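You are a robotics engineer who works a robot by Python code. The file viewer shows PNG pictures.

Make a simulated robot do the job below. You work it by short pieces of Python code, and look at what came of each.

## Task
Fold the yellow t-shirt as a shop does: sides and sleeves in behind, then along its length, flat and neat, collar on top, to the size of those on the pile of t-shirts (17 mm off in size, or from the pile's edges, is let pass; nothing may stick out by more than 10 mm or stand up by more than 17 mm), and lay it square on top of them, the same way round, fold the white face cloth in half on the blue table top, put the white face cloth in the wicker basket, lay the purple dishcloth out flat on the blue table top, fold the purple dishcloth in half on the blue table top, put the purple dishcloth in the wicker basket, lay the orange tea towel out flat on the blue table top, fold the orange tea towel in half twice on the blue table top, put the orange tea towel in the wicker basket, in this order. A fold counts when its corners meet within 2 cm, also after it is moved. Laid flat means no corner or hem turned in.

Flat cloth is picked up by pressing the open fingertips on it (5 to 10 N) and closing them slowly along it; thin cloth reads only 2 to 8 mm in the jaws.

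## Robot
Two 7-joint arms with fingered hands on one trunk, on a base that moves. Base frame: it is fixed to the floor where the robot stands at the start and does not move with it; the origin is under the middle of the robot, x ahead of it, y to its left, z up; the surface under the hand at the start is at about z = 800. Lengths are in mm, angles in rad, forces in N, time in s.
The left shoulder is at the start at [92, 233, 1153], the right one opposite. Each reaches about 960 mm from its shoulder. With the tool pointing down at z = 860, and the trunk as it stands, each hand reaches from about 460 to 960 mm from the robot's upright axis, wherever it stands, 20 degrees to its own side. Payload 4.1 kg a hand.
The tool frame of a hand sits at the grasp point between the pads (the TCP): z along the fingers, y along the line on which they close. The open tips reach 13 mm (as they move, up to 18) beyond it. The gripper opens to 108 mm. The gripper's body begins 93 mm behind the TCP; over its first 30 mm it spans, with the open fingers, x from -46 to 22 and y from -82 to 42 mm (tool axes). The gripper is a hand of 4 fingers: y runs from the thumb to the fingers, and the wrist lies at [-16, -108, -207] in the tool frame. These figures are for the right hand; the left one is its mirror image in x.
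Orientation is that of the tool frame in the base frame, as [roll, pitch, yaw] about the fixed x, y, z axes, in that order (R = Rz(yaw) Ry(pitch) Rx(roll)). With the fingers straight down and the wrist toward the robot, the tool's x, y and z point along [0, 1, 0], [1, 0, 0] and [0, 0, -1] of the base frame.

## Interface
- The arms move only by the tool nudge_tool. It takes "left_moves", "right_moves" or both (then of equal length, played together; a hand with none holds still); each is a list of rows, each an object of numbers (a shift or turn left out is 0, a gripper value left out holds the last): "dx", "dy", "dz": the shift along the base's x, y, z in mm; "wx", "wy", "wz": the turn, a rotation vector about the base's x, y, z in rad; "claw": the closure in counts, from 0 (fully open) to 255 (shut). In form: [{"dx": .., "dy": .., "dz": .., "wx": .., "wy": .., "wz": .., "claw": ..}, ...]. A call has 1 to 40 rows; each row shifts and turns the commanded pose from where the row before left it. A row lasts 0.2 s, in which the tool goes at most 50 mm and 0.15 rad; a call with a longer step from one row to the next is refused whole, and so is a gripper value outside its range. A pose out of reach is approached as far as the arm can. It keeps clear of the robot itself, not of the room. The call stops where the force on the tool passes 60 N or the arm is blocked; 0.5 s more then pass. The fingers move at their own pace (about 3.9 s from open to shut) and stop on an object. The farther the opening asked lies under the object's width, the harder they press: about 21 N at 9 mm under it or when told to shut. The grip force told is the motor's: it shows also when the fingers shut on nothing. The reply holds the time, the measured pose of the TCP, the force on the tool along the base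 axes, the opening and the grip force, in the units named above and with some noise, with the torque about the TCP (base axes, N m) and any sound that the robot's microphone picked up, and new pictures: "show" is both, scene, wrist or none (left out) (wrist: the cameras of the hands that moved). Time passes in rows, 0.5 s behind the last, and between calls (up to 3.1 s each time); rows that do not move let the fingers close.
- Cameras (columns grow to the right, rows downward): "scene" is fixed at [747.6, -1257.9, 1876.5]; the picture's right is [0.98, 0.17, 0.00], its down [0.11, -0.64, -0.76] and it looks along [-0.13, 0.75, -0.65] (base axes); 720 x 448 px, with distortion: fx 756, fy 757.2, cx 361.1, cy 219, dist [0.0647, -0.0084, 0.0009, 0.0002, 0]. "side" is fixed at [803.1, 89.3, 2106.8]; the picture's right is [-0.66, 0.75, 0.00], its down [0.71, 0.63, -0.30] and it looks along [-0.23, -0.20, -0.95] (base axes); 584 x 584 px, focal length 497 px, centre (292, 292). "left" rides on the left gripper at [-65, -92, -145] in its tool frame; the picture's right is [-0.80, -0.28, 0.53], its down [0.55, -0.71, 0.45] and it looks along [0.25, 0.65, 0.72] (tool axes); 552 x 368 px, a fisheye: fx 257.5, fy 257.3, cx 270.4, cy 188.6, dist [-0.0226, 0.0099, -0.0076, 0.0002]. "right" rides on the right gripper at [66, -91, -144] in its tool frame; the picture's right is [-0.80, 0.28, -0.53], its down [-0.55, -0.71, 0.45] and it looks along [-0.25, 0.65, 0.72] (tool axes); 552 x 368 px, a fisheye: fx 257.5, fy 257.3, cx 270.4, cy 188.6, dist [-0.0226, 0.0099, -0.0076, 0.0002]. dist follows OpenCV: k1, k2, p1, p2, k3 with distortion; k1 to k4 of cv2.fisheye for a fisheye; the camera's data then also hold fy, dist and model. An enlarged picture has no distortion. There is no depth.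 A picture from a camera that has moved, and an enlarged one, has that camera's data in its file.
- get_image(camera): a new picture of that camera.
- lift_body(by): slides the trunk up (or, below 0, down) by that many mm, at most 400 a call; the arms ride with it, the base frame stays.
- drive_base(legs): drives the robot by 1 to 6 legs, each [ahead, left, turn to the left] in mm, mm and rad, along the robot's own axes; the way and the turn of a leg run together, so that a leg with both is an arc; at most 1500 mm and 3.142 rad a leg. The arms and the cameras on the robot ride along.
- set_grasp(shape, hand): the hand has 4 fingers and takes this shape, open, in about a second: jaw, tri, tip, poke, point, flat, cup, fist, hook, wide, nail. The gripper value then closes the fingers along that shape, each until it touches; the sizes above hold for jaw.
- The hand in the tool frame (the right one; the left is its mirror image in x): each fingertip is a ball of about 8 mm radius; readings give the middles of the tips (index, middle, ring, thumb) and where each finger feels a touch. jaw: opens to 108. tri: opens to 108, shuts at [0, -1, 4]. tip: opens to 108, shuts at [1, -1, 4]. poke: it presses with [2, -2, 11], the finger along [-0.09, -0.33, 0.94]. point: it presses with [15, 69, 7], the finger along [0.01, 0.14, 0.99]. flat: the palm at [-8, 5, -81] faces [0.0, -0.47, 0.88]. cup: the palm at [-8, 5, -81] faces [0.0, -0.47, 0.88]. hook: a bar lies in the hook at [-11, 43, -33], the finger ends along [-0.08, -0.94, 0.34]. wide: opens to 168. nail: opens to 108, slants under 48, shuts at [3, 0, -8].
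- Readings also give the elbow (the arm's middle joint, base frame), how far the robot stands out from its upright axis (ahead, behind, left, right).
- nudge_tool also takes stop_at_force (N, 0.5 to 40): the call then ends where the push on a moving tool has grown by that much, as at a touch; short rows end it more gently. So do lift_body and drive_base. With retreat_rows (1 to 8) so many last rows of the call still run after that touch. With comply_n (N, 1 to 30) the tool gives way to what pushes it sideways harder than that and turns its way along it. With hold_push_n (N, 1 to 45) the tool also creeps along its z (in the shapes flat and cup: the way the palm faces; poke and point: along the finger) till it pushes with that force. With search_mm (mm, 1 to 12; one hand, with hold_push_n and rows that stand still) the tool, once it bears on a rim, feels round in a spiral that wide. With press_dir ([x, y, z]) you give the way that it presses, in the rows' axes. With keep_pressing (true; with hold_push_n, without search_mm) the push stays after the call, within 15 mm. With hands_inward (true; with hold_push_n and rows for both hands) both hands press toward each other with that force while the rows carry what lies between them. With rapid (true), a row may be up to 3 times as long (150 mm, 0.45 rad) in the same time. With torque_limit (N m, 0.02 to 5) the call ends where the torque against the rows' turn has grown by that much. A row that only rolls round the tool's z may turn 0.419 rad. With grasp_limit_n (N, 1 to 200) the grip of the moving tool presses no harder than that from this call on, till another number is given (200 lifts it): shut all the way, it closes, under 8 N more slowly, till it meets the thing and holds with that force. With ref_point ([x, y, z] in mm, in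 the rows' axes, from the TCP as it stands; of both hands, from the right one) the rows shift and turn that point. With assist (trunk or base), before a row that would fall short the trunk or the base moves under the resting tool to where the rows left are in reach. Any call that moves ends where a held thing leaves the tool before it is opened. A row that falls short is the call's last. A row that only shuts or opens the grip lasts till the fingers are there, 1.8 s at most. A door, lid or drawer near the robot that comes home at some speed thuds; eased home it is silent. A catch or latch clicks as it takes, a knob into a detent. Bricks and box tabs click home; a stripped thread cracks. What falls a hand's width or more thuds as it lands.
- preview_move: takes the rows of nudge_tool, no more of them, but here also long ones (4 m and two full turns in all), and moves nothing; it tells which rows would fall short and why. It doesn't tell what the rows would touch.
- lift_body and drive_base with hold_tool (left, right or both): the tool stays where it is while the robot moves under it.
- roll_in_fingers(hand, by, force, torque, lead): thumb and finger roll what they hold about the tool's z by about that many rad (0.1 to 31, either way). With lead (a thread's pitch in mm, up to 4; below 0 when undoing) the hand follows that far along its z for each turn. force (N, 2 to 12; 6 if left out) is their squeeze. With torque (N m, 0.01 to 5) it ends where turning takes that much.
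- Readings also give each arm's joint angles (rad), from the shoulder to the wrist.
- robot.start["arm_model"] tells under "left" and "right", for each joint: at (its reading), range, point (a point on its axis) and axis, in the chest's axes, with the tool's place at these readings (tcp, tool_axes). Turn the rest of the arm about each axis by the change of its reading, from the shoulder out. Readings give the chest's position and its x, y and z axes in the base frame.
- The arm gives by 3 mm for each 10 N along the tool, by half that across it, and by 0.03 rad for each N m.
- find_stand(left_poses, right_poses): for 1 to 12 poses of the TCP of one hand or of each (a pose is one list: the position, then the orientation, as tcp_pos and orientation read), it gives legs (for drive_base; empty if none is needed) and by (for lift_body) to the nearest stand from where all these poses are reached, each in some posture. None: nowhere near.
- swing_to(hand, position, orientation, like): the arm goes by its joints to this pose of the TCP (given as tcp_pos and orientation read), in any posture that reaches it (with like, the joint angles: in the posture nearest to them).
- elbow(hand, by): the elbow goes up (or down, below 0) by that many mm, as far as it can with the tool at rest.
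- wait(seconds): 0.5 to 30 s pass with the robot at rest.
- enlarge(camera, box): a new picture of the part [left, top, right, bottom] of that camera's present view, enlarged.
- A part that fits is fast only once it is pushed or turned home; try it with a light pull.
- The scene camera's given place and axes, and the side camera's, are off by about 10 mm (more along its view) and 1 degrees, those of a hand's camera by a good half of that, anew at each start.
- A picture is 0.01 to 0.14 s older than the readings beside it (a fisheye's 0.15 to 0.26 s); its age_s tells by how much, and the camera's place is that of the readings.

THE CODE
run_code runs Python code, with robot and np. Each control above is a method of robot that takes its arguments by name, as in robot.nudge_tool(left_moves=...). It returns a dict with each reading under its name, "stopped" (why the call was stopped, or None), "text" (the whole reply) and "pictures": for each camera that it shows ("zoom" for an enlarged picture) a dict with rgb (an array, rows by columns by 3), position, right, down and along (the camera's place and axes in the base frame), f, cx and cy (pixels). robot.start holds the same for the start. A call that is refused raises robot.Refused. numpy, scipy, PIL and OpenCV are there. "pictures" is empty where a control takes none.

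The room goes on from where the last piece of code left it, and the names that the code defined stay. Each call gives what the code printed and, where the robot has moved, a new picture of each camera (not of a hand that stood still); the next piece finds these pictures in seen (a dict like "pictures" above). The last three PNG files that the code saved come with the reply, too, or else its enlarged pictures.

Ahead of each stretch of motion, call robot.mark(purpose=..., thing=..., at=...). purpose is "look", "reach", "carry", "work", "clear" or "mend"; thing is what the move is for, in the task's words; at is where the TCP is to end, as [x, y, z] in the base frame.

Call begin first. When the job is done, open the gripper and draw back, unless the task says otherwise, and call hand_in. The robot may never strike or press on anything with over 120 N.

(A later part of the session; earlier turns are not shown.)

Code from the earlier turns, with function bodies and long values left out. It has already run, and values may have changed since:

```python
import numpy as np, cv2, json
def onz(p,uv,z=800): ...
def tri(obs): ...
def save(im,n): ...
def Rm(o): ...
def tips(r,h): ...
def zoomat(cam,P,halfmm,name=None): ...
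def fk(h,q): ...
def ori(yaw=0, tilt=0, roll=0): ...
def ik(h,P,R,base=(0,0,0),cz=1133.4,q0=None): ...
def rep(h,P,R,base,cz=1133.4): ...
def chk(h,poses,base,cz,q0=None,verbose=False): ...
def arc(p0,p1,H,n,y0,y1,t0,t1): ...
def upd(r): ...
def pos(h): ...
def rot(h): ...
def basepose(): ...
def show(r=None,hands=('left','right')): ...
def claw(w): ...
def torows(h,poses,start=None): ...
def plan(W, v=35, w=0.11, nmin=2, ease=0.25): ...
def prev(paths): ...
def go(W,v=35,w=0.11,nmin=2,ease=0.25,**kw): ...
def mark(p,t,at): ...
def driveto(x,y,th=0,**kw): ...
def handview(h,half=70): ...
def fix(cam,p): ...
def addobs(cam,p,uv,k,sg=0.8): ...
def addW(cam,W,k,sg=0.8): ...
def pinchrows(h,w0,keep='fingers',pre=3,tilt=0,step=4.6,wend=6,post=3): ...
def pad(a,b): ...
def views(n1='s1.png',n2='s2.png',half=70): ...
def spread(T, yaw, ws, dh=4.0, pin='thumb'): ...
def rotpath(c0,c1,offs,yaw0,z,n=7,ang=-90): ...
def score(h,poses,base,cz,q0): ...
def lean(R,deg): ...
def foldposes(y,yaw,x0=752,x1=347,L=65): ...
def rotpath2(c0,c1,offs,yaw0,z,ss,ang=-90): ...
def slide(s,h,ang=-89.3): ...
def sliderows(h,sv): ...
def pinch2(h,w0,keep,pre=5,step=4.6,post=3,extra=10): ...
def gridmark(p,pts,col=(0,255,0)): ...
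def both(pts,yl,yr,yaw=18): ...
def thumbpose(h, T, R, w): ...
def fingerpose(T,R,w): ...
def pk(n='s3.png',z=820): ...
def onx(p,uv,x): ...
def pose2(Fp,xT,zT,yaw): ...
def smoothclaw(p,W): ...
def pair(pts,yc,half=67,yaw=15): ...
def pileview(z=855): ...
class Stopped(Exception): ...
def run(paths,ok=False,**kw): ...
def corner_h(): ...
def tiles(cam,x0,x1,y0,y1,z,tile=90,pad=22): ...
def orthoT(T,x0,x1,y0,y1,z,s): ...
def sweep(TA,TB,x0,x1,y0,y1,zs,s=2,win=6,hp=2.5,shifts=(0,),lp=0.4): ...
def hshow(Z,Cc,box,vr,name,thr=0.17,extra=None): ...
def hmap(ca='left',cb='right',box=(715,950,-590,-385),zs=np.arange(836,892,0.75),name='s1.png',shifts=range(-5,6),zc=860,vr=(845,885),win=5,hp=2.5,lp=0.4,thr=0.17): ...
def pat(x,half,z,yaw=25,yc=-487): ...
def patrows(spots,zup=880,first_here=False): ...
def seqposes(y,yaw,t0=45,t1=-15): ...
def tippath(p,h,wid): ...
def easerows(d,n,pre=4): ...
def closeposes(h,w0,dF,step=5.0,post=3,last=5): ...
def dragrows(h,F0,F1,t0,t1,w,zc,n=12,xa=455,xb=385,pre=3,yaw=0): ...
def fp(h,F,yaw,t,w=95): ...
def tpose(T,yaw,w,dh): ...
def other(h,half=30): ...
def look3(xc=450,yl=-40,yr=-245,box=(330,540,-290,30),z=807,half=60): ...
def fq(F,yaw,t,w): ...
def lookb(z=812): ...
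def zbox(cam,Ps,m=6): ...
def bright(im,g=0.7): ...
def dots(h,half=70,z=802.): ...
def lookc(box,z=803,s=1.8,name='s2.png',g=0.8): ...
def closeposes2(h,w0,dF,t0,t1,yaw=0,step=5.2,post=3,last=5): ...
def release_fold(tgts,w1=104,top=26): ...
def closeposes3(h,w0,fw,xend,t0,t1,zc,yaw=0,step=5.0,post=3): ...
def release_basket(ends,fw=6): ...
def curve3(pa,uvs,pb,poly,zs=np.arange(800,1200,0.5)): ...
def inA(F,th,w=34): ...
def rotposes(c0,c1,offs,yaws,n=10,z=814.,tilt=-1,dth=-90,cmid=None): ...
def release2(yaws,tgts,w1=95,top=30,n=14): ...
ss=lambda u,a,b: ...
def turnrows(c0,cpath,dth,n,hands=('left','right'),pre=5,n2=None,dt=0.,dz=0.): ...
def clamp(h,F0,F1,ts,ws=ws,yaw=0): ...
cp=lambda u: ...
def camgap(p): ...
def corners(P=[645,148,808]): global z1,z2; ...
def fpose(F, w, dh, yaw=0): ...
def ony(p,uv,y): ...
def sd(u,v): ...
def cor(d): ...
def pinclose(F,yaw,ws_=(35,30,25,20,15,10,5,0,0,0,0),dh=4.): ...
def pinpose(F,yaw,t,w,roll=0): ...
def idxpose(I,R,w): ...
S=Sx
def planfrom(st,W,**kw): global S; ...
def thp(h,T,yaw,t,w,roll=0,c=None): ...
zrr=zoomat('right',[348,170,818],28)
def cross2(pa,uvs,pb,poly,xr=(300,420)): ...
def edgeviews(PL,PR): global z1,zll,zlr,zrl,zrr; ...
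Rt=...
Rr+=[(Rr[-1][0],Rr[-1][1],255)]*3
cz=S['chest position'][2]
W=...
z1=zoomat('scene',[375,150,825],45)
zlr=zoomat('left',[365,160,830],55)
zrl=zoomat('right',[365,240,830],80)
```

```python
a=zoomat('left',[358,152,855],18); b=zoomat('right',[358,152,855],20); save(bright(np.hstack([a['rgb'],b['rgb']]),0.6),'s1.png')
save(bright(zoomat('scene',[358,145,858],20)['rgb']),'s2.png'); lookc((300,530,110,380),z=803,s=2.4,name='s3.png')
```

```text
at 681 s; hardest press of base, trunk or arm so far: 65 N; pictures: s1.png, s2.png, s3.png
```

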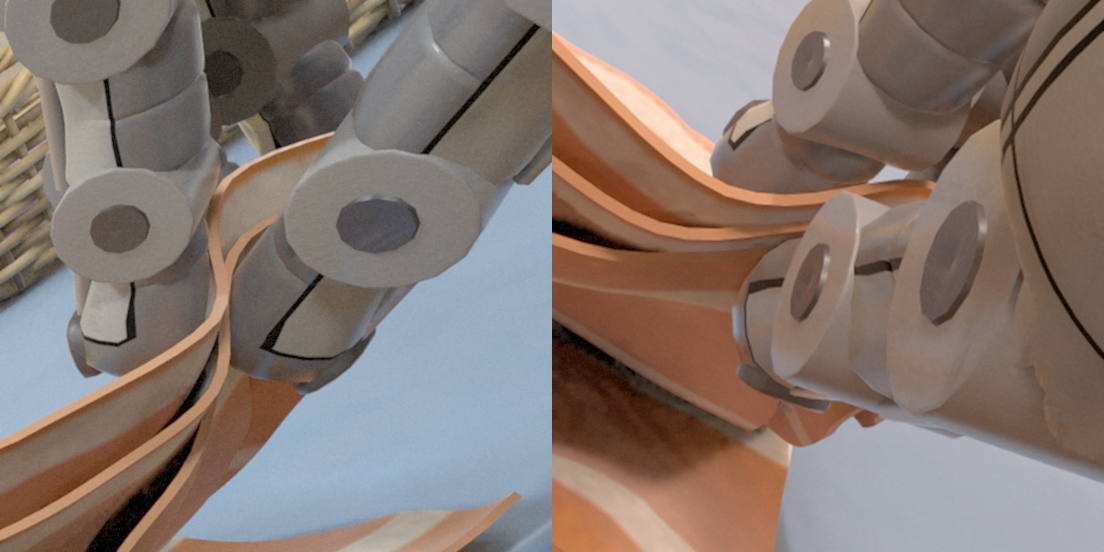

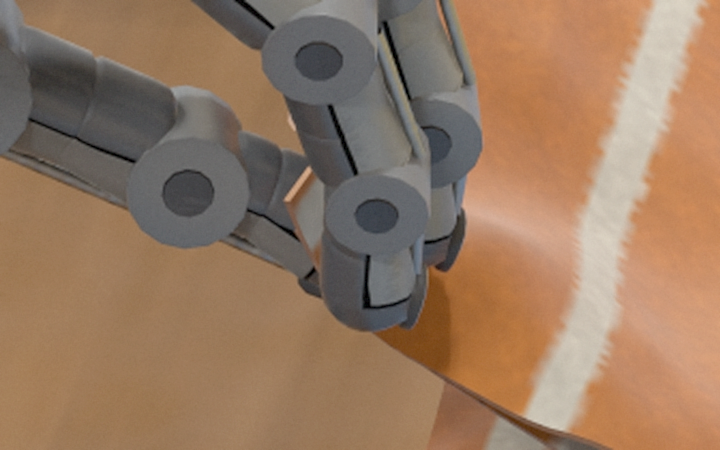

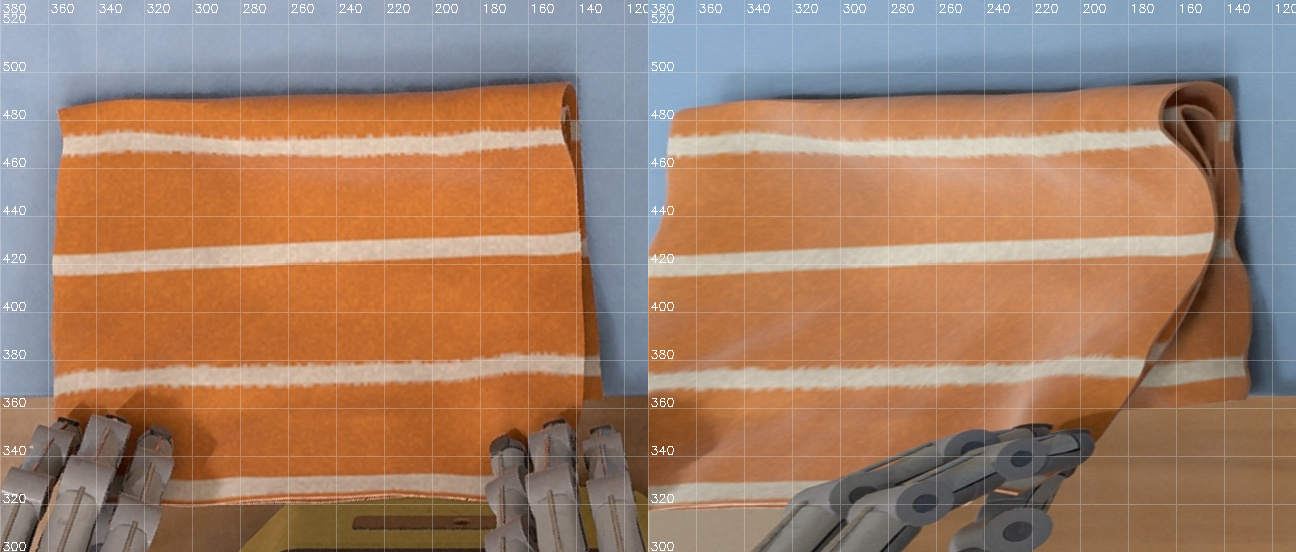

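```python
W={'left':[([360,313.5,845],ori(-13.5,46,-0.5)),([363,313.5,827],ori(-13.5,50,-0.5))],'right':[([360,151,845],ori(13.3,46,0.5)),([363,151,827],ori(13.3,50,0.5))]}
mark('mend','orange tea towel',[363,138,827]); go(W,v=8,w=0.09)
P=pos('right'); R=rot('right')
run({'right':[(P,R,255)]*3+[(P+[0,-13*a,0],R,255) for a in (0.05,0.15,0.28,0.42,0.56,0.7,0.83,0.94,1)]},grasp_limit_n=3); show(); print(np.round(tips(S,'right'),1))
a=zoomat('left',[362,142,820],24); b=zoomat('right',[362,145,820],26); save(bright(np.hstack([a['rgb'],b['rgb']]),0.6),'s1.png')
z1=zoomat('scene',[370,138,815],26); save(bright(z1['rgb']),'s2.png'); lookc((300,530,110,380),z=808,s=2.4,name='s3.png')
```

```text
t 685.1 stopped None base [-221.3, 239.4, -0.005] cz 1178.1
  left [362.4, 311.6, 827.0] yaw/tilt/roll [-12.9  50.1  -0.9] F [1.5, -3.5, 1.5] w 6.5 gf 12.6 q [ 0.3   0.62 -1.06  1.89 -1.03 -0.88  1.67]
     tips [[-9.7, 8.9, 3.2], [10.1, 10.1, 2.9], [27.5, 5.7, 0.6], [-1.6, -7.5, 2.1]] {}
  right [362.3, 140.2, 826.8] yaw/tilt/roll [13.4 50.3  0.5] F [1.6, 7.5, -0.3] w 0.0 gf 2.8 q [ 1.09  0.8  -2.08  1.94 -0.8  -1.51  2.32]
     tips [[10.5, 3.8, 4.5], [-9.0, 3.0, 6.1], [-27.8, 1.3, -0.2], [-0.1, -10.6, 4.3]] {}
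[[365.5 151.8 826.9]
 [370.9 133.  825.2]
 [369.6 113.4 827.8]
 [358.9 139.3 815.9]]
at 685 s; hardest press of base, trunk or arm so far: 65 N; pictures: scene, right, left, side, s1.png, s2.png, s3.png
```

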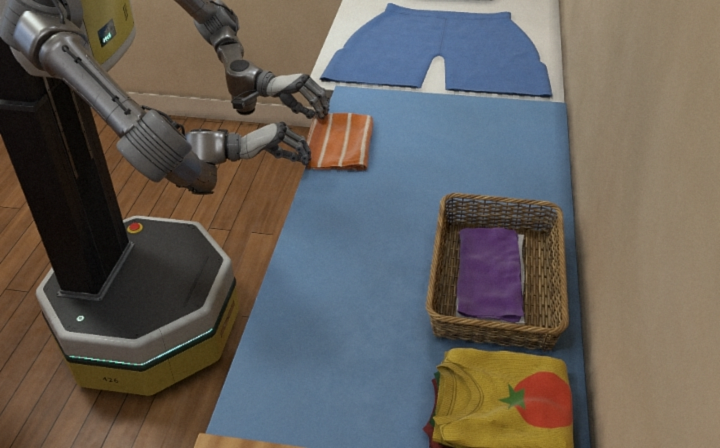

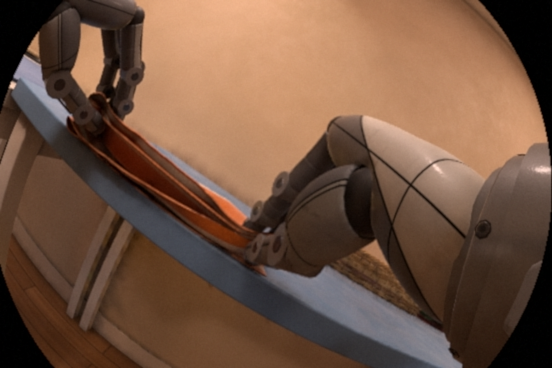

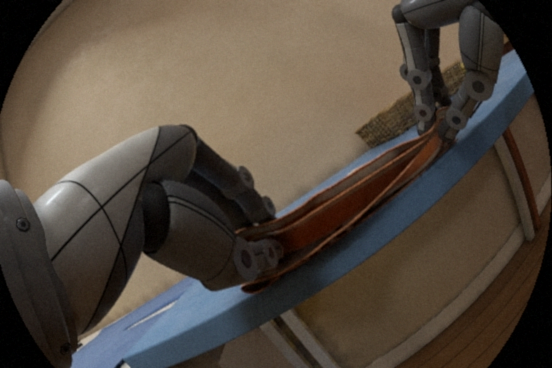

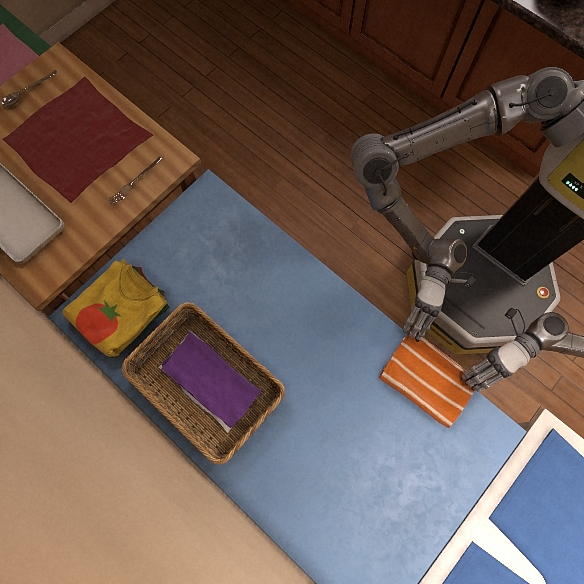

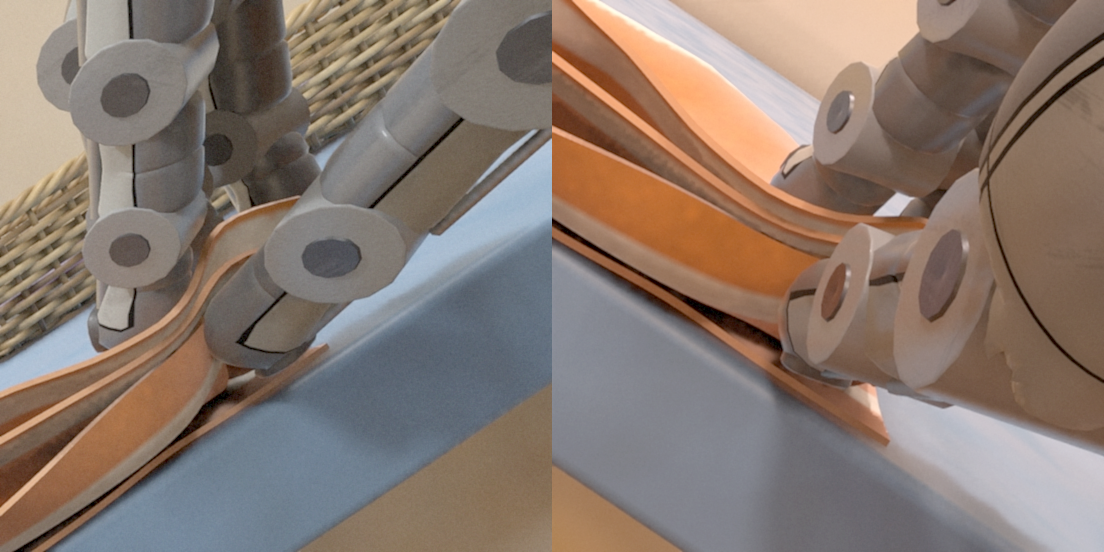

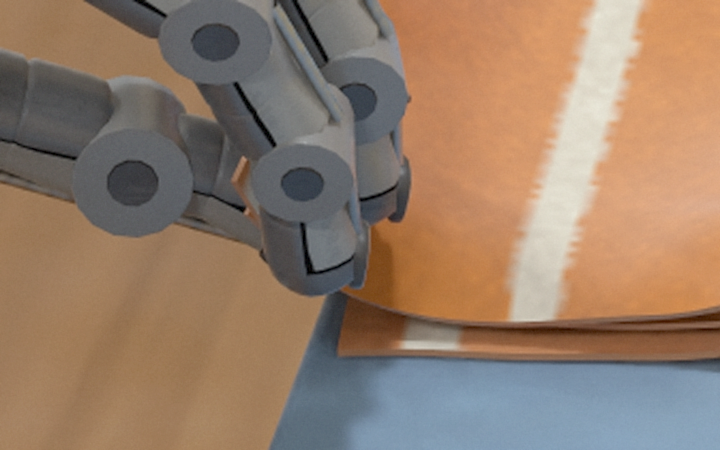

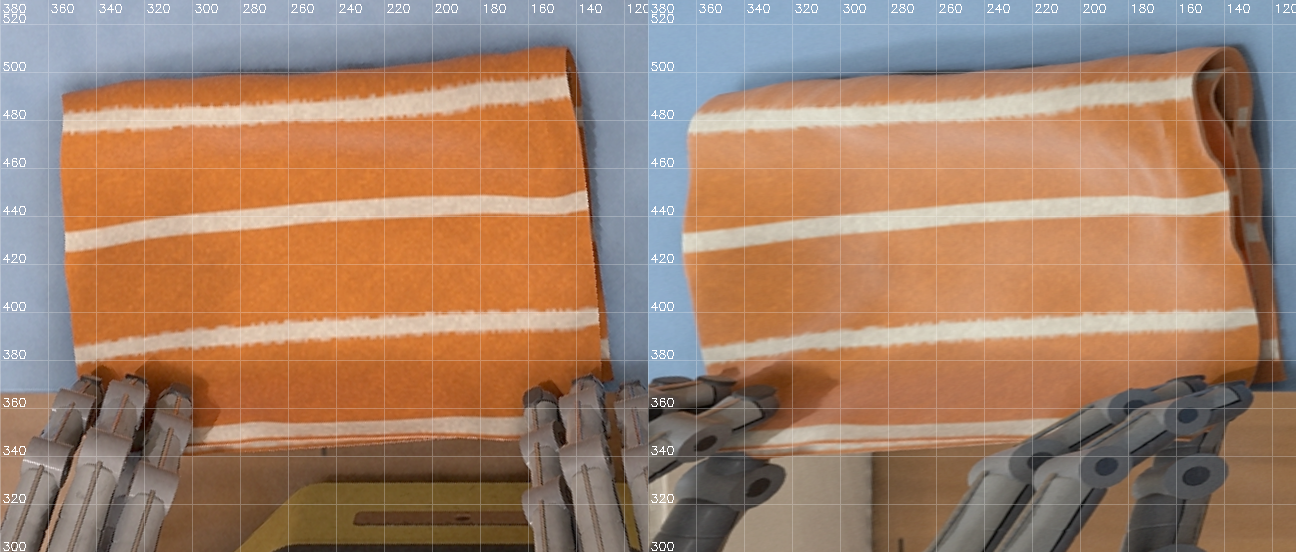

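```python
P=pos('right'); R=rot('right')
rows=[dict(claw=255)]*3+[dict(dy=-1.0,claw=255)]*5+[dict(claw=255)]*2
upd(robot.nudge_tool(right_moves=rows,grasp_limit_n=1)); show(); print(np.round(tips(S,'right'),1))
a=zoomat('left',[362,138,820],24); b=zoomat('right',[362,140,820],26); save(bright(np.hstack([a['rgb'],b['rgb']]),0.6),'s1.png')
z1=zoomat('scene',[370,138,815],26); save(bright(z1['rgb']),'s2.png'); lookc((300,530,110,380),z=808,s=2.4,name='s3.png')
```

```text
t 687.6 stopped None base [-221.3, 239.4, -0.005] cz 1178.1
  left [362.3, 311.6, 827.0] yaw/tilt/roll [-12.9  50.   -1.1] F [1.6, -5.7, 1.0] w 6.5 gf 13.4 q [ 0.3   0.62 -1.06  1.89 -1.03 -0.87  1.67]
     tips [[-9.7, 8.9, 3.2], [10.1, 10.1, 2.9], [26.8, 4.9, 1.0], [-1.8, -5.7, 2.1]] {}
  right [362.8, 135.5, 826.6] yaw/tilt/roll [13.4 50.3  0.6] F [1.4, 8.8, 0.8] w 0.0 gf 0.6 q [ 1.09  0.82 -2.08  1.94 -0.81 -1.5   2.33]
     tips [[8.8, 3.1, 4.2], [-9.0, 3.0, 6.1], [-27.8, 1.3, -0.2], [0.8, -12.7, 5.6]] {}
[[365.7 145.3 826.4]
 [371.4 128.4 824.9]
 [370.1 108.7 827.5]
 [358.9 135.5 813.3]]
at 688 s; hardest press of base, trunk or arm so far: 65 N; pictures: scene, right, side, s1.png, s2.png, s3.png
```

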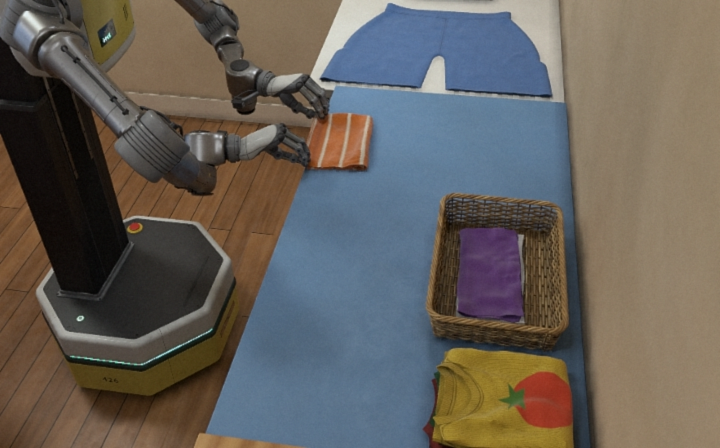

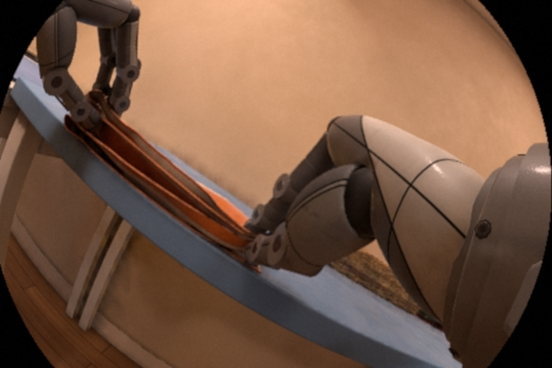

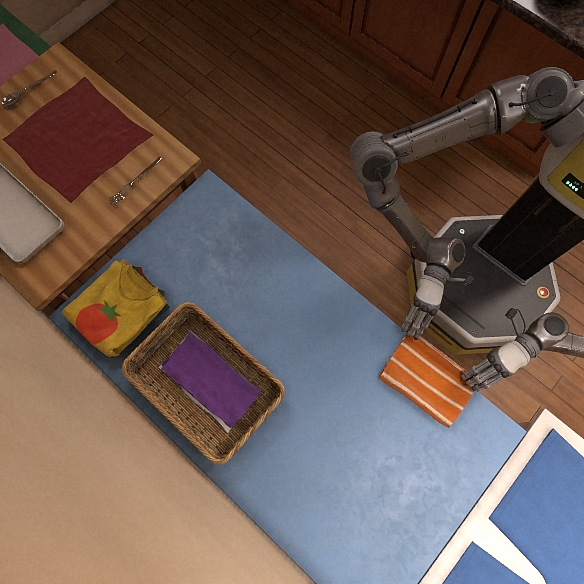

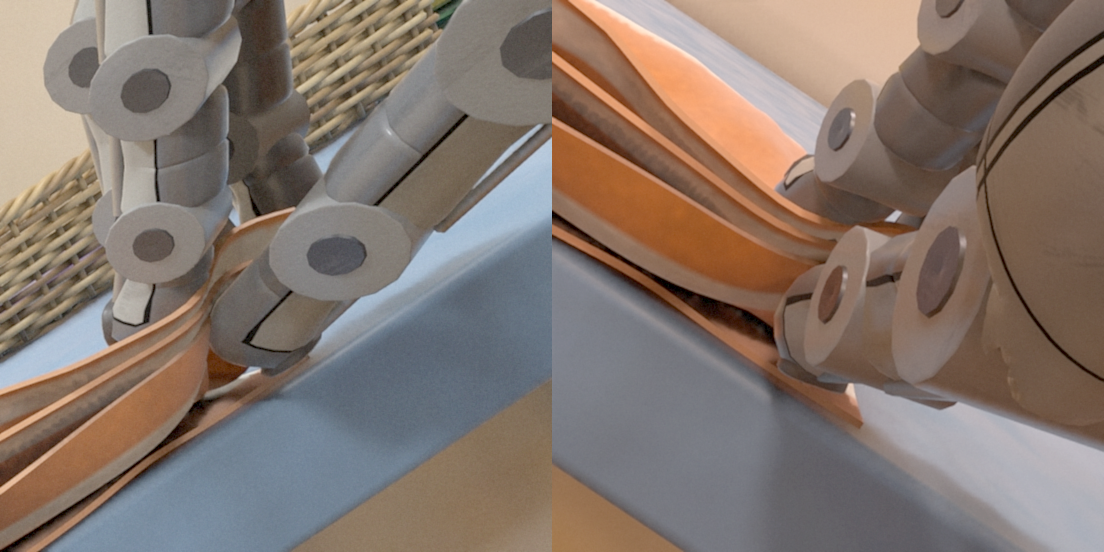

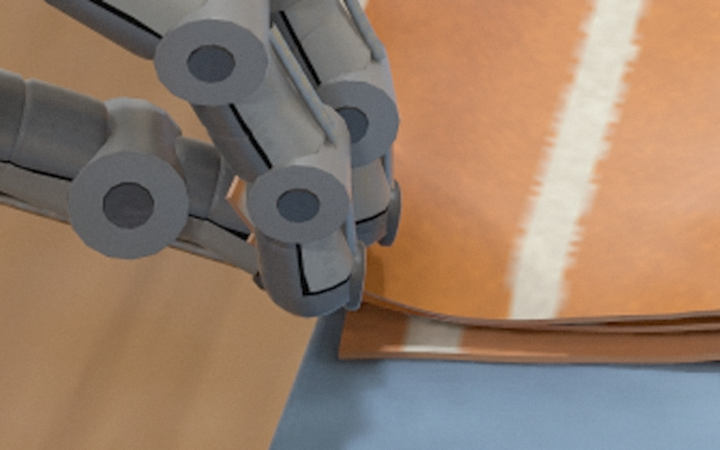

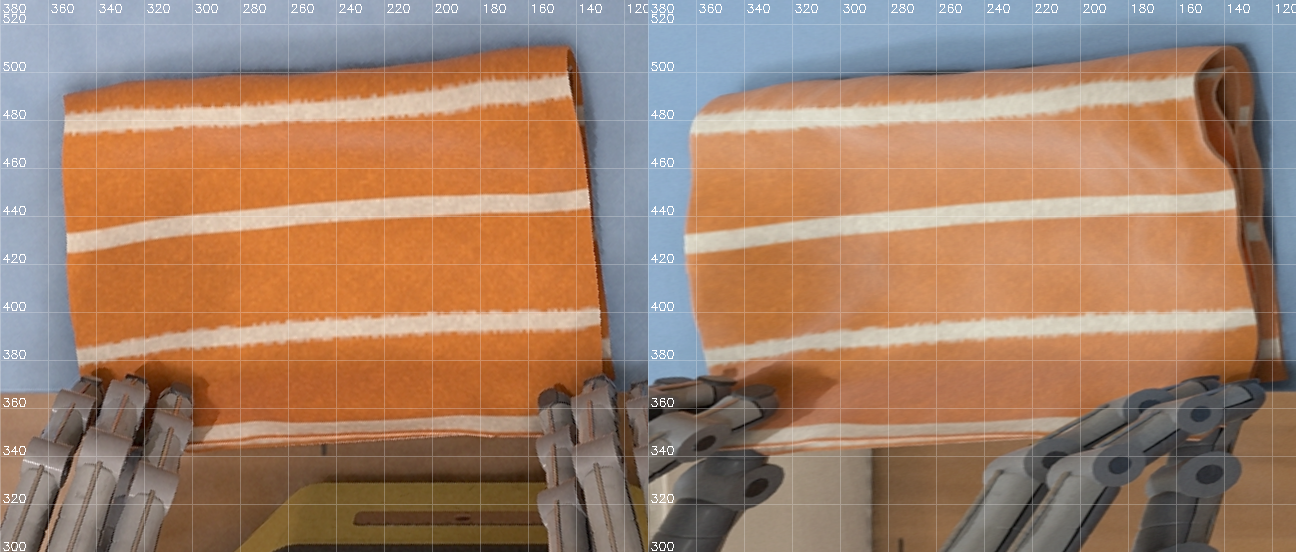

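```python
PL=pos('left'); RL=rot('left'); P=pos('right'); R=rot('right')
L=[(PL+[1.2*k,-1.2*k,0],RL,255) for k in (1,2,3,4)]; Rr=[(P+[1.2*k,0.3*k,0],R,255) for k in (1,2,3,4)]
T=Rr[-1][0]+R@[1,-10,4]; print(T)
for d,w in (([0,0,0],6),([0,0,0],12),([-0.5,0,1],17),([-1.5,0.5,3],20),([-2.5,1,6],22),([-3,1.5,8],22)):
    Rr.append(thp('right',T+d,13.4,50.3,w,0.5)); L.append(L[-1])
run({'left':L,'right':Rr}); show(); print(np.round(tips(S,'right'),1))
def rv(P):
    global zlr,zrr,z1
    zlr=zoomat('left',P,28); zrr=zoomat('right',P,28); save(bright(np.hstack([zlr['rgb'],zrr['rgb']]),0.6),'s1.png')
    z1=zoomat('scene',np.array(P)+[6,-4,-3],28); save(bright(z1['rgb']),'s2.png')
rv([364,140,817])
```

```text
[364.12642934 136.94577489 816.35920406]
t 690.6 stopped None base [-221.3, 239.4, -0.005] cz 1178.6
  left [367.3, 309.2, 827.2] yaw/tilt/roll [-12.9  50.   -0.9] F [0.9, 2.4, 1.5] w 6.1 gf 12.8 q [ 0.31  0.61 -1.06  1.88 -1.03 -0.87  1.66]
     tips [[-9.7, 8.9, 3.2], [9.9, 9.9, 4.4], [26.8, 4.9, 1.0], [-1.8, -5.7, 2.1]] {}
  right [370.7, 139.4, 840.9] yaw/tilt/roll [13.6 50.2  0.2] F [0.0, 0.7, -1.3] w 24.5 gf 0.0 q [ 1.12  0.82 -2.07  1.96 -0.78 -1.49  2.31]
     tips [[8.0, 19.4, 4.2], [-9.9, 18.8, 4.3], [-28.8, 19.3, -0.1], [-1.0, -19.1, 3.4]] {}
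[[384.  150.9 853.1]
 [388.  133.4 852.6]
 [389.5 114.3 855.7]
 [361.6 136.2 824. ]]
at 691 s; hardest press of base, trunk or arm so far: 65 N; pictures: scene, right, left, side, s1.png, s2.png
```

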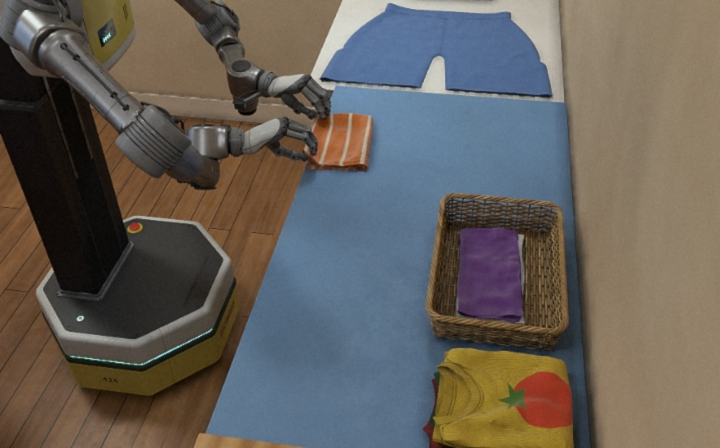

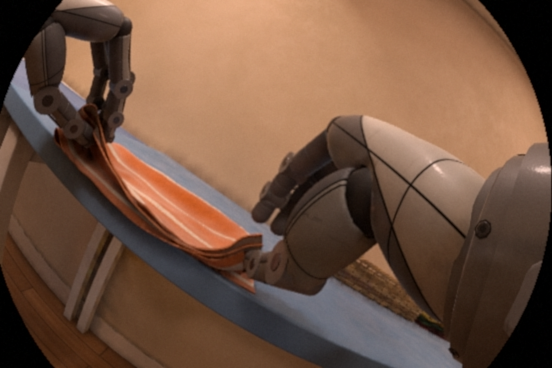

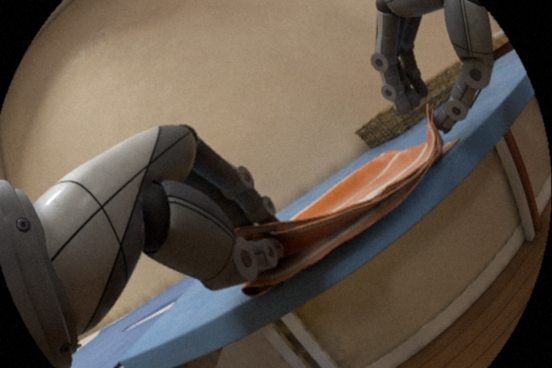

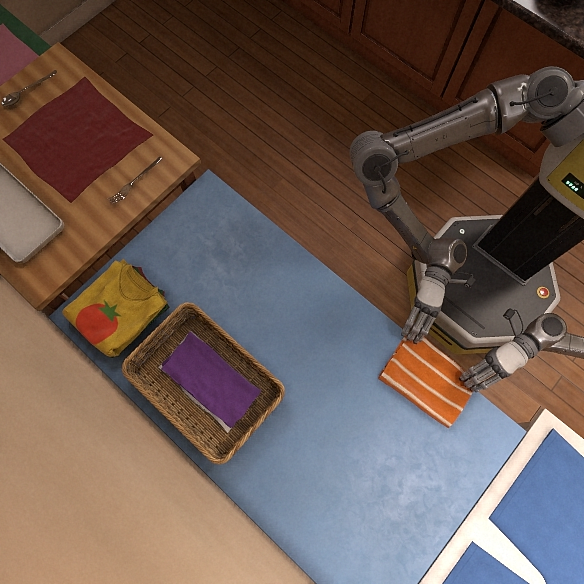

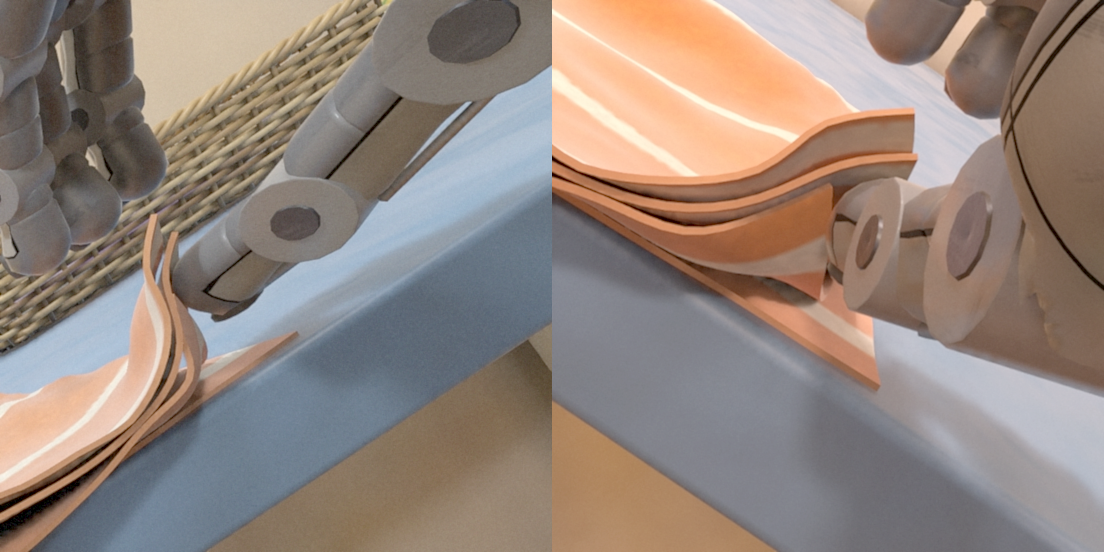

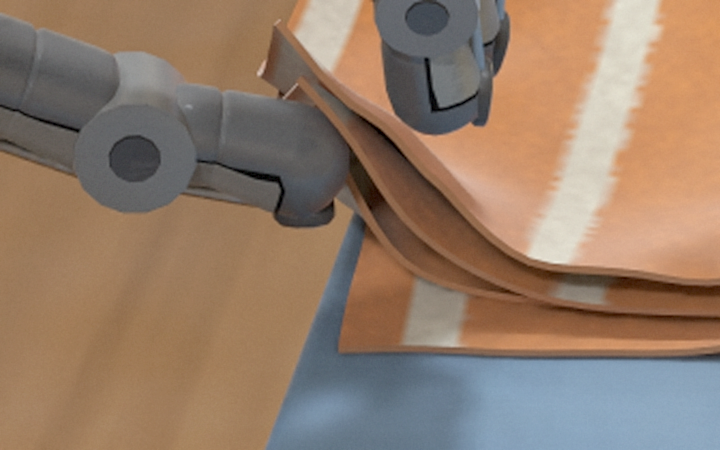

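```python
for n,a,b,c in [('B1',(361,112),(155,214),(279,19)),('T1',(364,157),(177,233),(300,80)),('B2',(326,387),(296,333),(339,352))]:
    X,e=tri([(zrr,a),(zlr,b),(z1,c)]); print(n,np.round(X,1),np.round(e,1))
print('T2',tri([(zrr,(280,187)),(zlr,(168,283))]))
print('T2 edge', cross2(z1,[(345,185),(380,240),(420,278)],zrr,[(280,187),(279,220),(272,270),(268,300)]))
za=zoomat('scene',[440,135,812],55); save(bright(za['rgb']),'s1.png'); lookc((300,530,110,380),z=808,s=2.4,name='s3.png')
save(bright(np.hstack([zoomat('left',[365,300,812],60)['rgb'],zoomat('right',[365,280,812],70)['rgb']]),0.6),'s2.png')
```

```text
B1 [358.5 144.2 843.4] [0.6 0.8 1. ]
T1 [362.5 139.3 836.8] [0.5 0.8 0.5]
B2 [370.4 122.8 800.5] [0.6 0.8 0.4]
T2 (array([361.97303725, 147.62479776, 826.85980496]), [np.float64(0.9610680736656803), np.float64(0.9610680736655622)])
T2 edge [[367.4 142.6 816.5   0.2]
 [373.  139.4 809.4   0.1]
 [379.3 137.3 804.6   0.2]]
at 691 s; hardest press of base, trunk or arm so far: 65 N; pictures: s1.png, s3.png, s2.png
```

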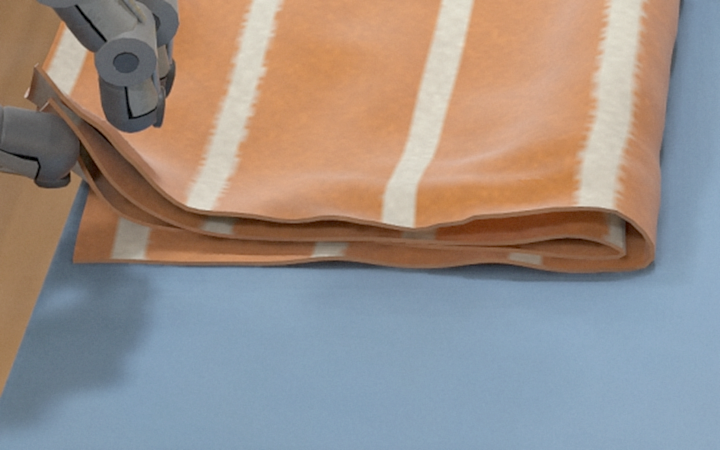

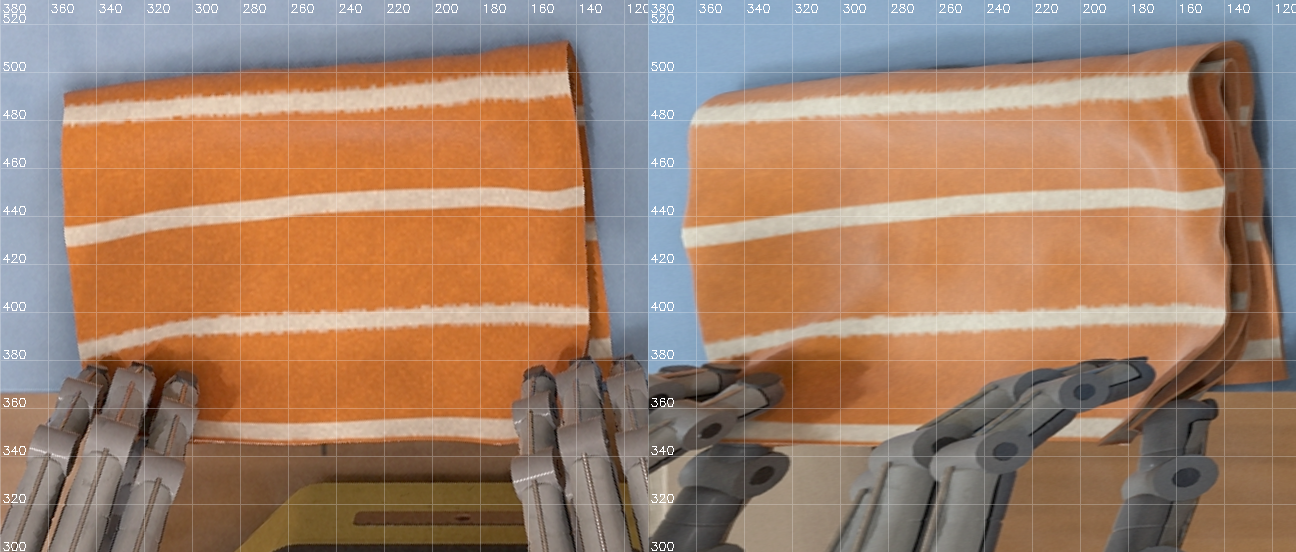

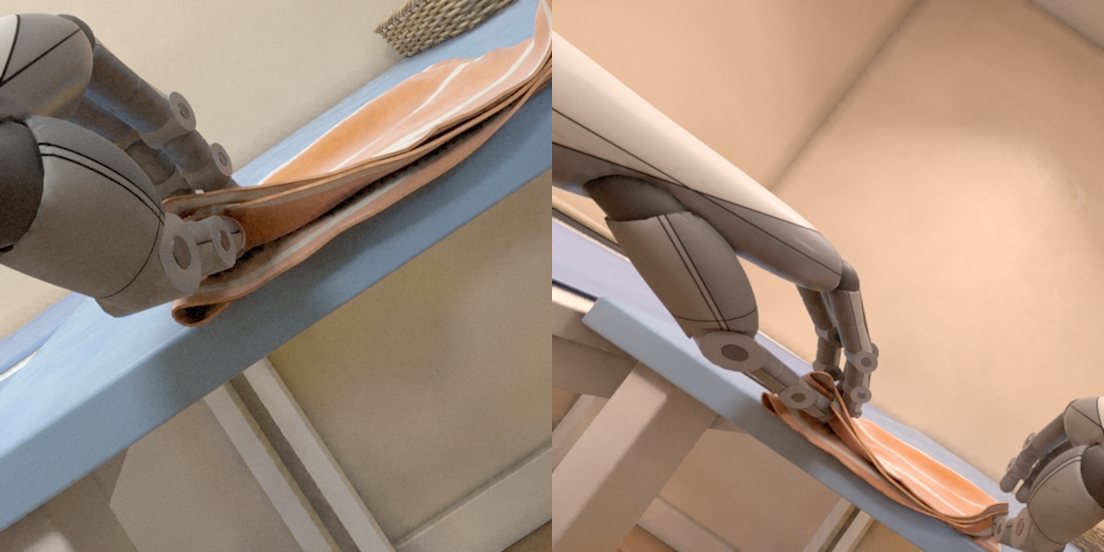

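```python
Rr=[thp('right',T,13.5,t,w) for T,t,w in (([361.3,138.5,826],50,21),([361,141,827],49,17),([361,142,827.3],48,12),([361,142,827.3],47,7),([361,142,827.3],47,3))]
Rr+=[(Rr[-1][0],Rr[-1][1],255)]*3
mark('mend','orange tea towel',Rr[-1][0]); run({'right':Rr},grasp_limit_n=13); show(); print(np.round(tips(S,'right'),1))
rv([364,143,825])
```

```text
t 694.2 stopped None base [-221.3, 239.4, -0.005] cz 1177.9
  left [367.3, 309.2, 827.2] yaw/tilt/roll [-12.9  50.   -1. ] F [0.8, 2.3, 1.4] w 6.1 gf 13.1 q [ 0.31  0.61 -1.06  1.88 -1.02 -0.88  1.66]
     tips [[-9.7, 8.9, 3.2], [9.9, 9.9, 4.4], [26.8, 4.9, 1.0], [-1.8, -5.7, 2.1]] {}
  right [365.4, 142.4, 835.7] yaw/tilt/roll [13.2 46.9  0.1] F [0.2, -0.6, -0.2] w 0.0 gf 13.2 q [ 1.13  0.82 -2.08  2.   -0.72 -1.48  2.29]
     tips [[11.7, 3.9, 5.0], [-10.4, -0.3, 4.6], [-27.7, 0.9, -0.1], [1.0, -6.3, 3.7]] {}
[[368.9 155.2 835.1]
 [370.9 133.  832.3]
 [372.3 115.6 836.4]
 [363.6 143.  828.6]]
at 694 s; hardest press of base, trunk or arm so far: 65 N; pictures: scene, right, side, s1.png, s2.png
```

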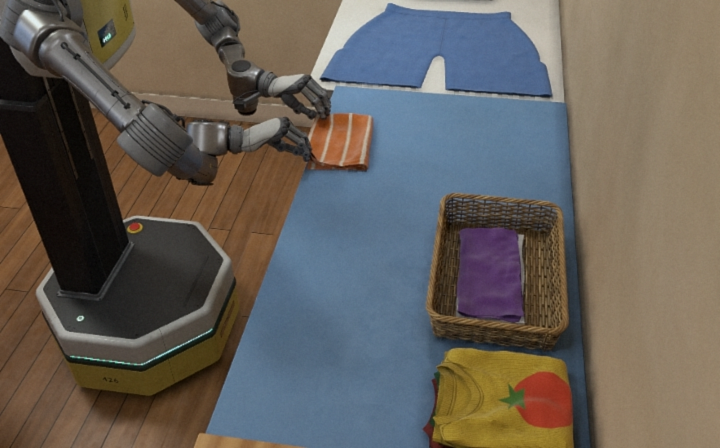

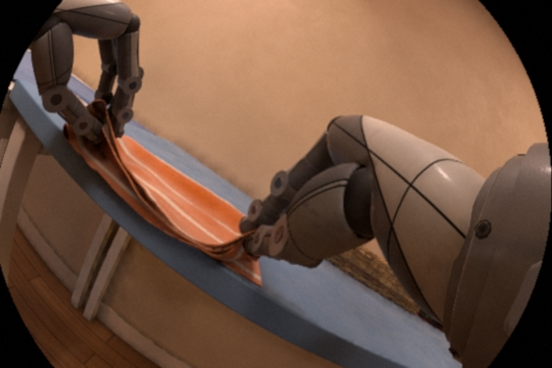

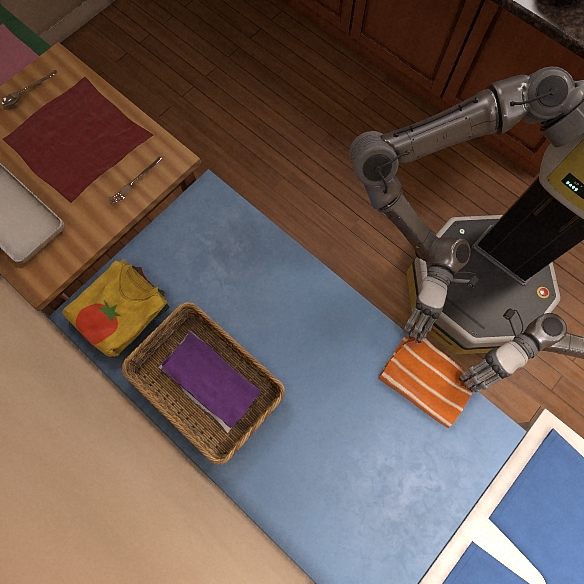

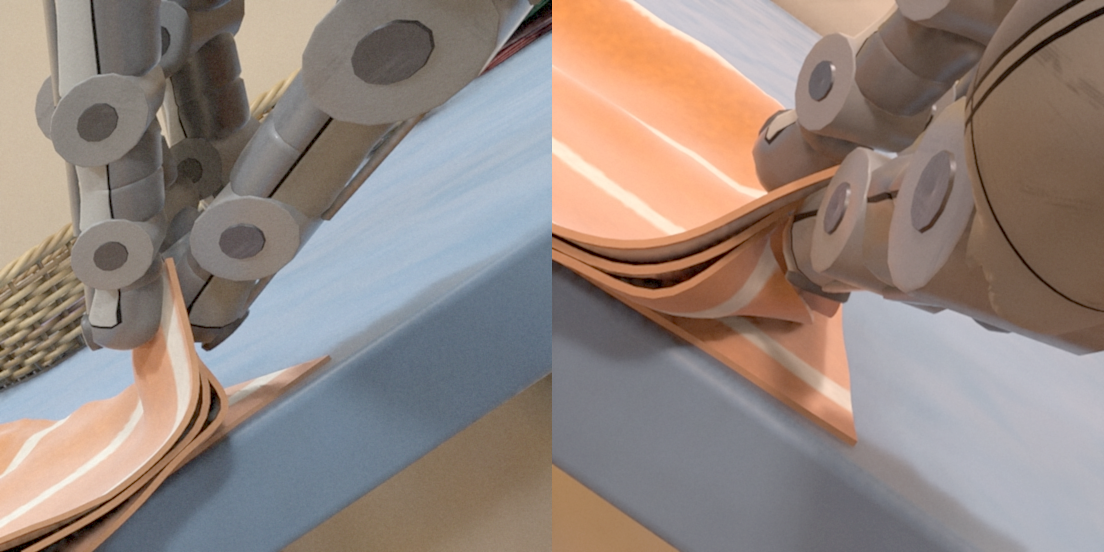

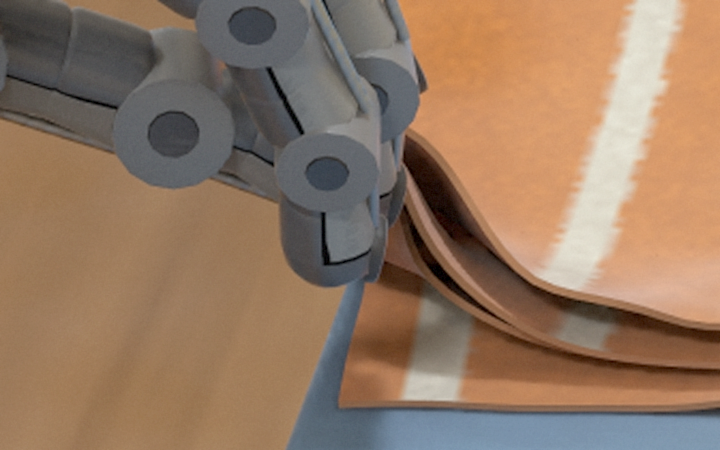

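```python
P=pos('right'); R=rot('right'); PL=pos('left')
go({'right':[(P+[0,-7,8],R),(P+[1,-10,24],ori(13,42))],'left':[(PL+[0,0,10],rot('left')),(PL+[1,0,30],ori(-13,42,-1))]},v=7); show(); print(np.round(tips(S,'right'),1))
rv([366,138,840])
```

```text
t 695.9 stopped None base [-221.3, 239.4, -0.005] cz 1177.9
  left [368.7, 309.0, 857.8] yaw/tilt/roll [-13.1  42.2  -0.8] F [-0.1, 1.6, 0.3] w 6.1 gf 12.3 q [ 0.39  0.64 -1.07  2.04 -0.69 -1.01  1.41]
     tips [[-9.7, 8.9, 3.2], [9.9, 9.9, 4.4], [26.8, 4.9, 1.0], [-1.5, -6.7, 2.2]] {}
  right [366.8, 132.3, 859.8] yaw/tilt/roll [13.3 42.2  0.2] F [1.2, 0.4, -2.0] w 0.0 gf 13.5 q [ 1.2   0.89 -2.07  2.1  -0.62 -1.42  2.25]
     tips [[11.7, 3.9, 5.0], [-10.4, -0.3, 4.6], [-27.7, 0.9, -0.1], [1.3, -4.8, 4.5]] {}
[[370.2 145.1 858.7]
 [372.  122.9 856.2]
 [373.8 105.5 860.4]
 [366.  133.5 853.2]]
at 696 s; hardest press of base, trunk or arm so far: 65 N; pictures: scene, right, left, side, s1.png, s2.png
```

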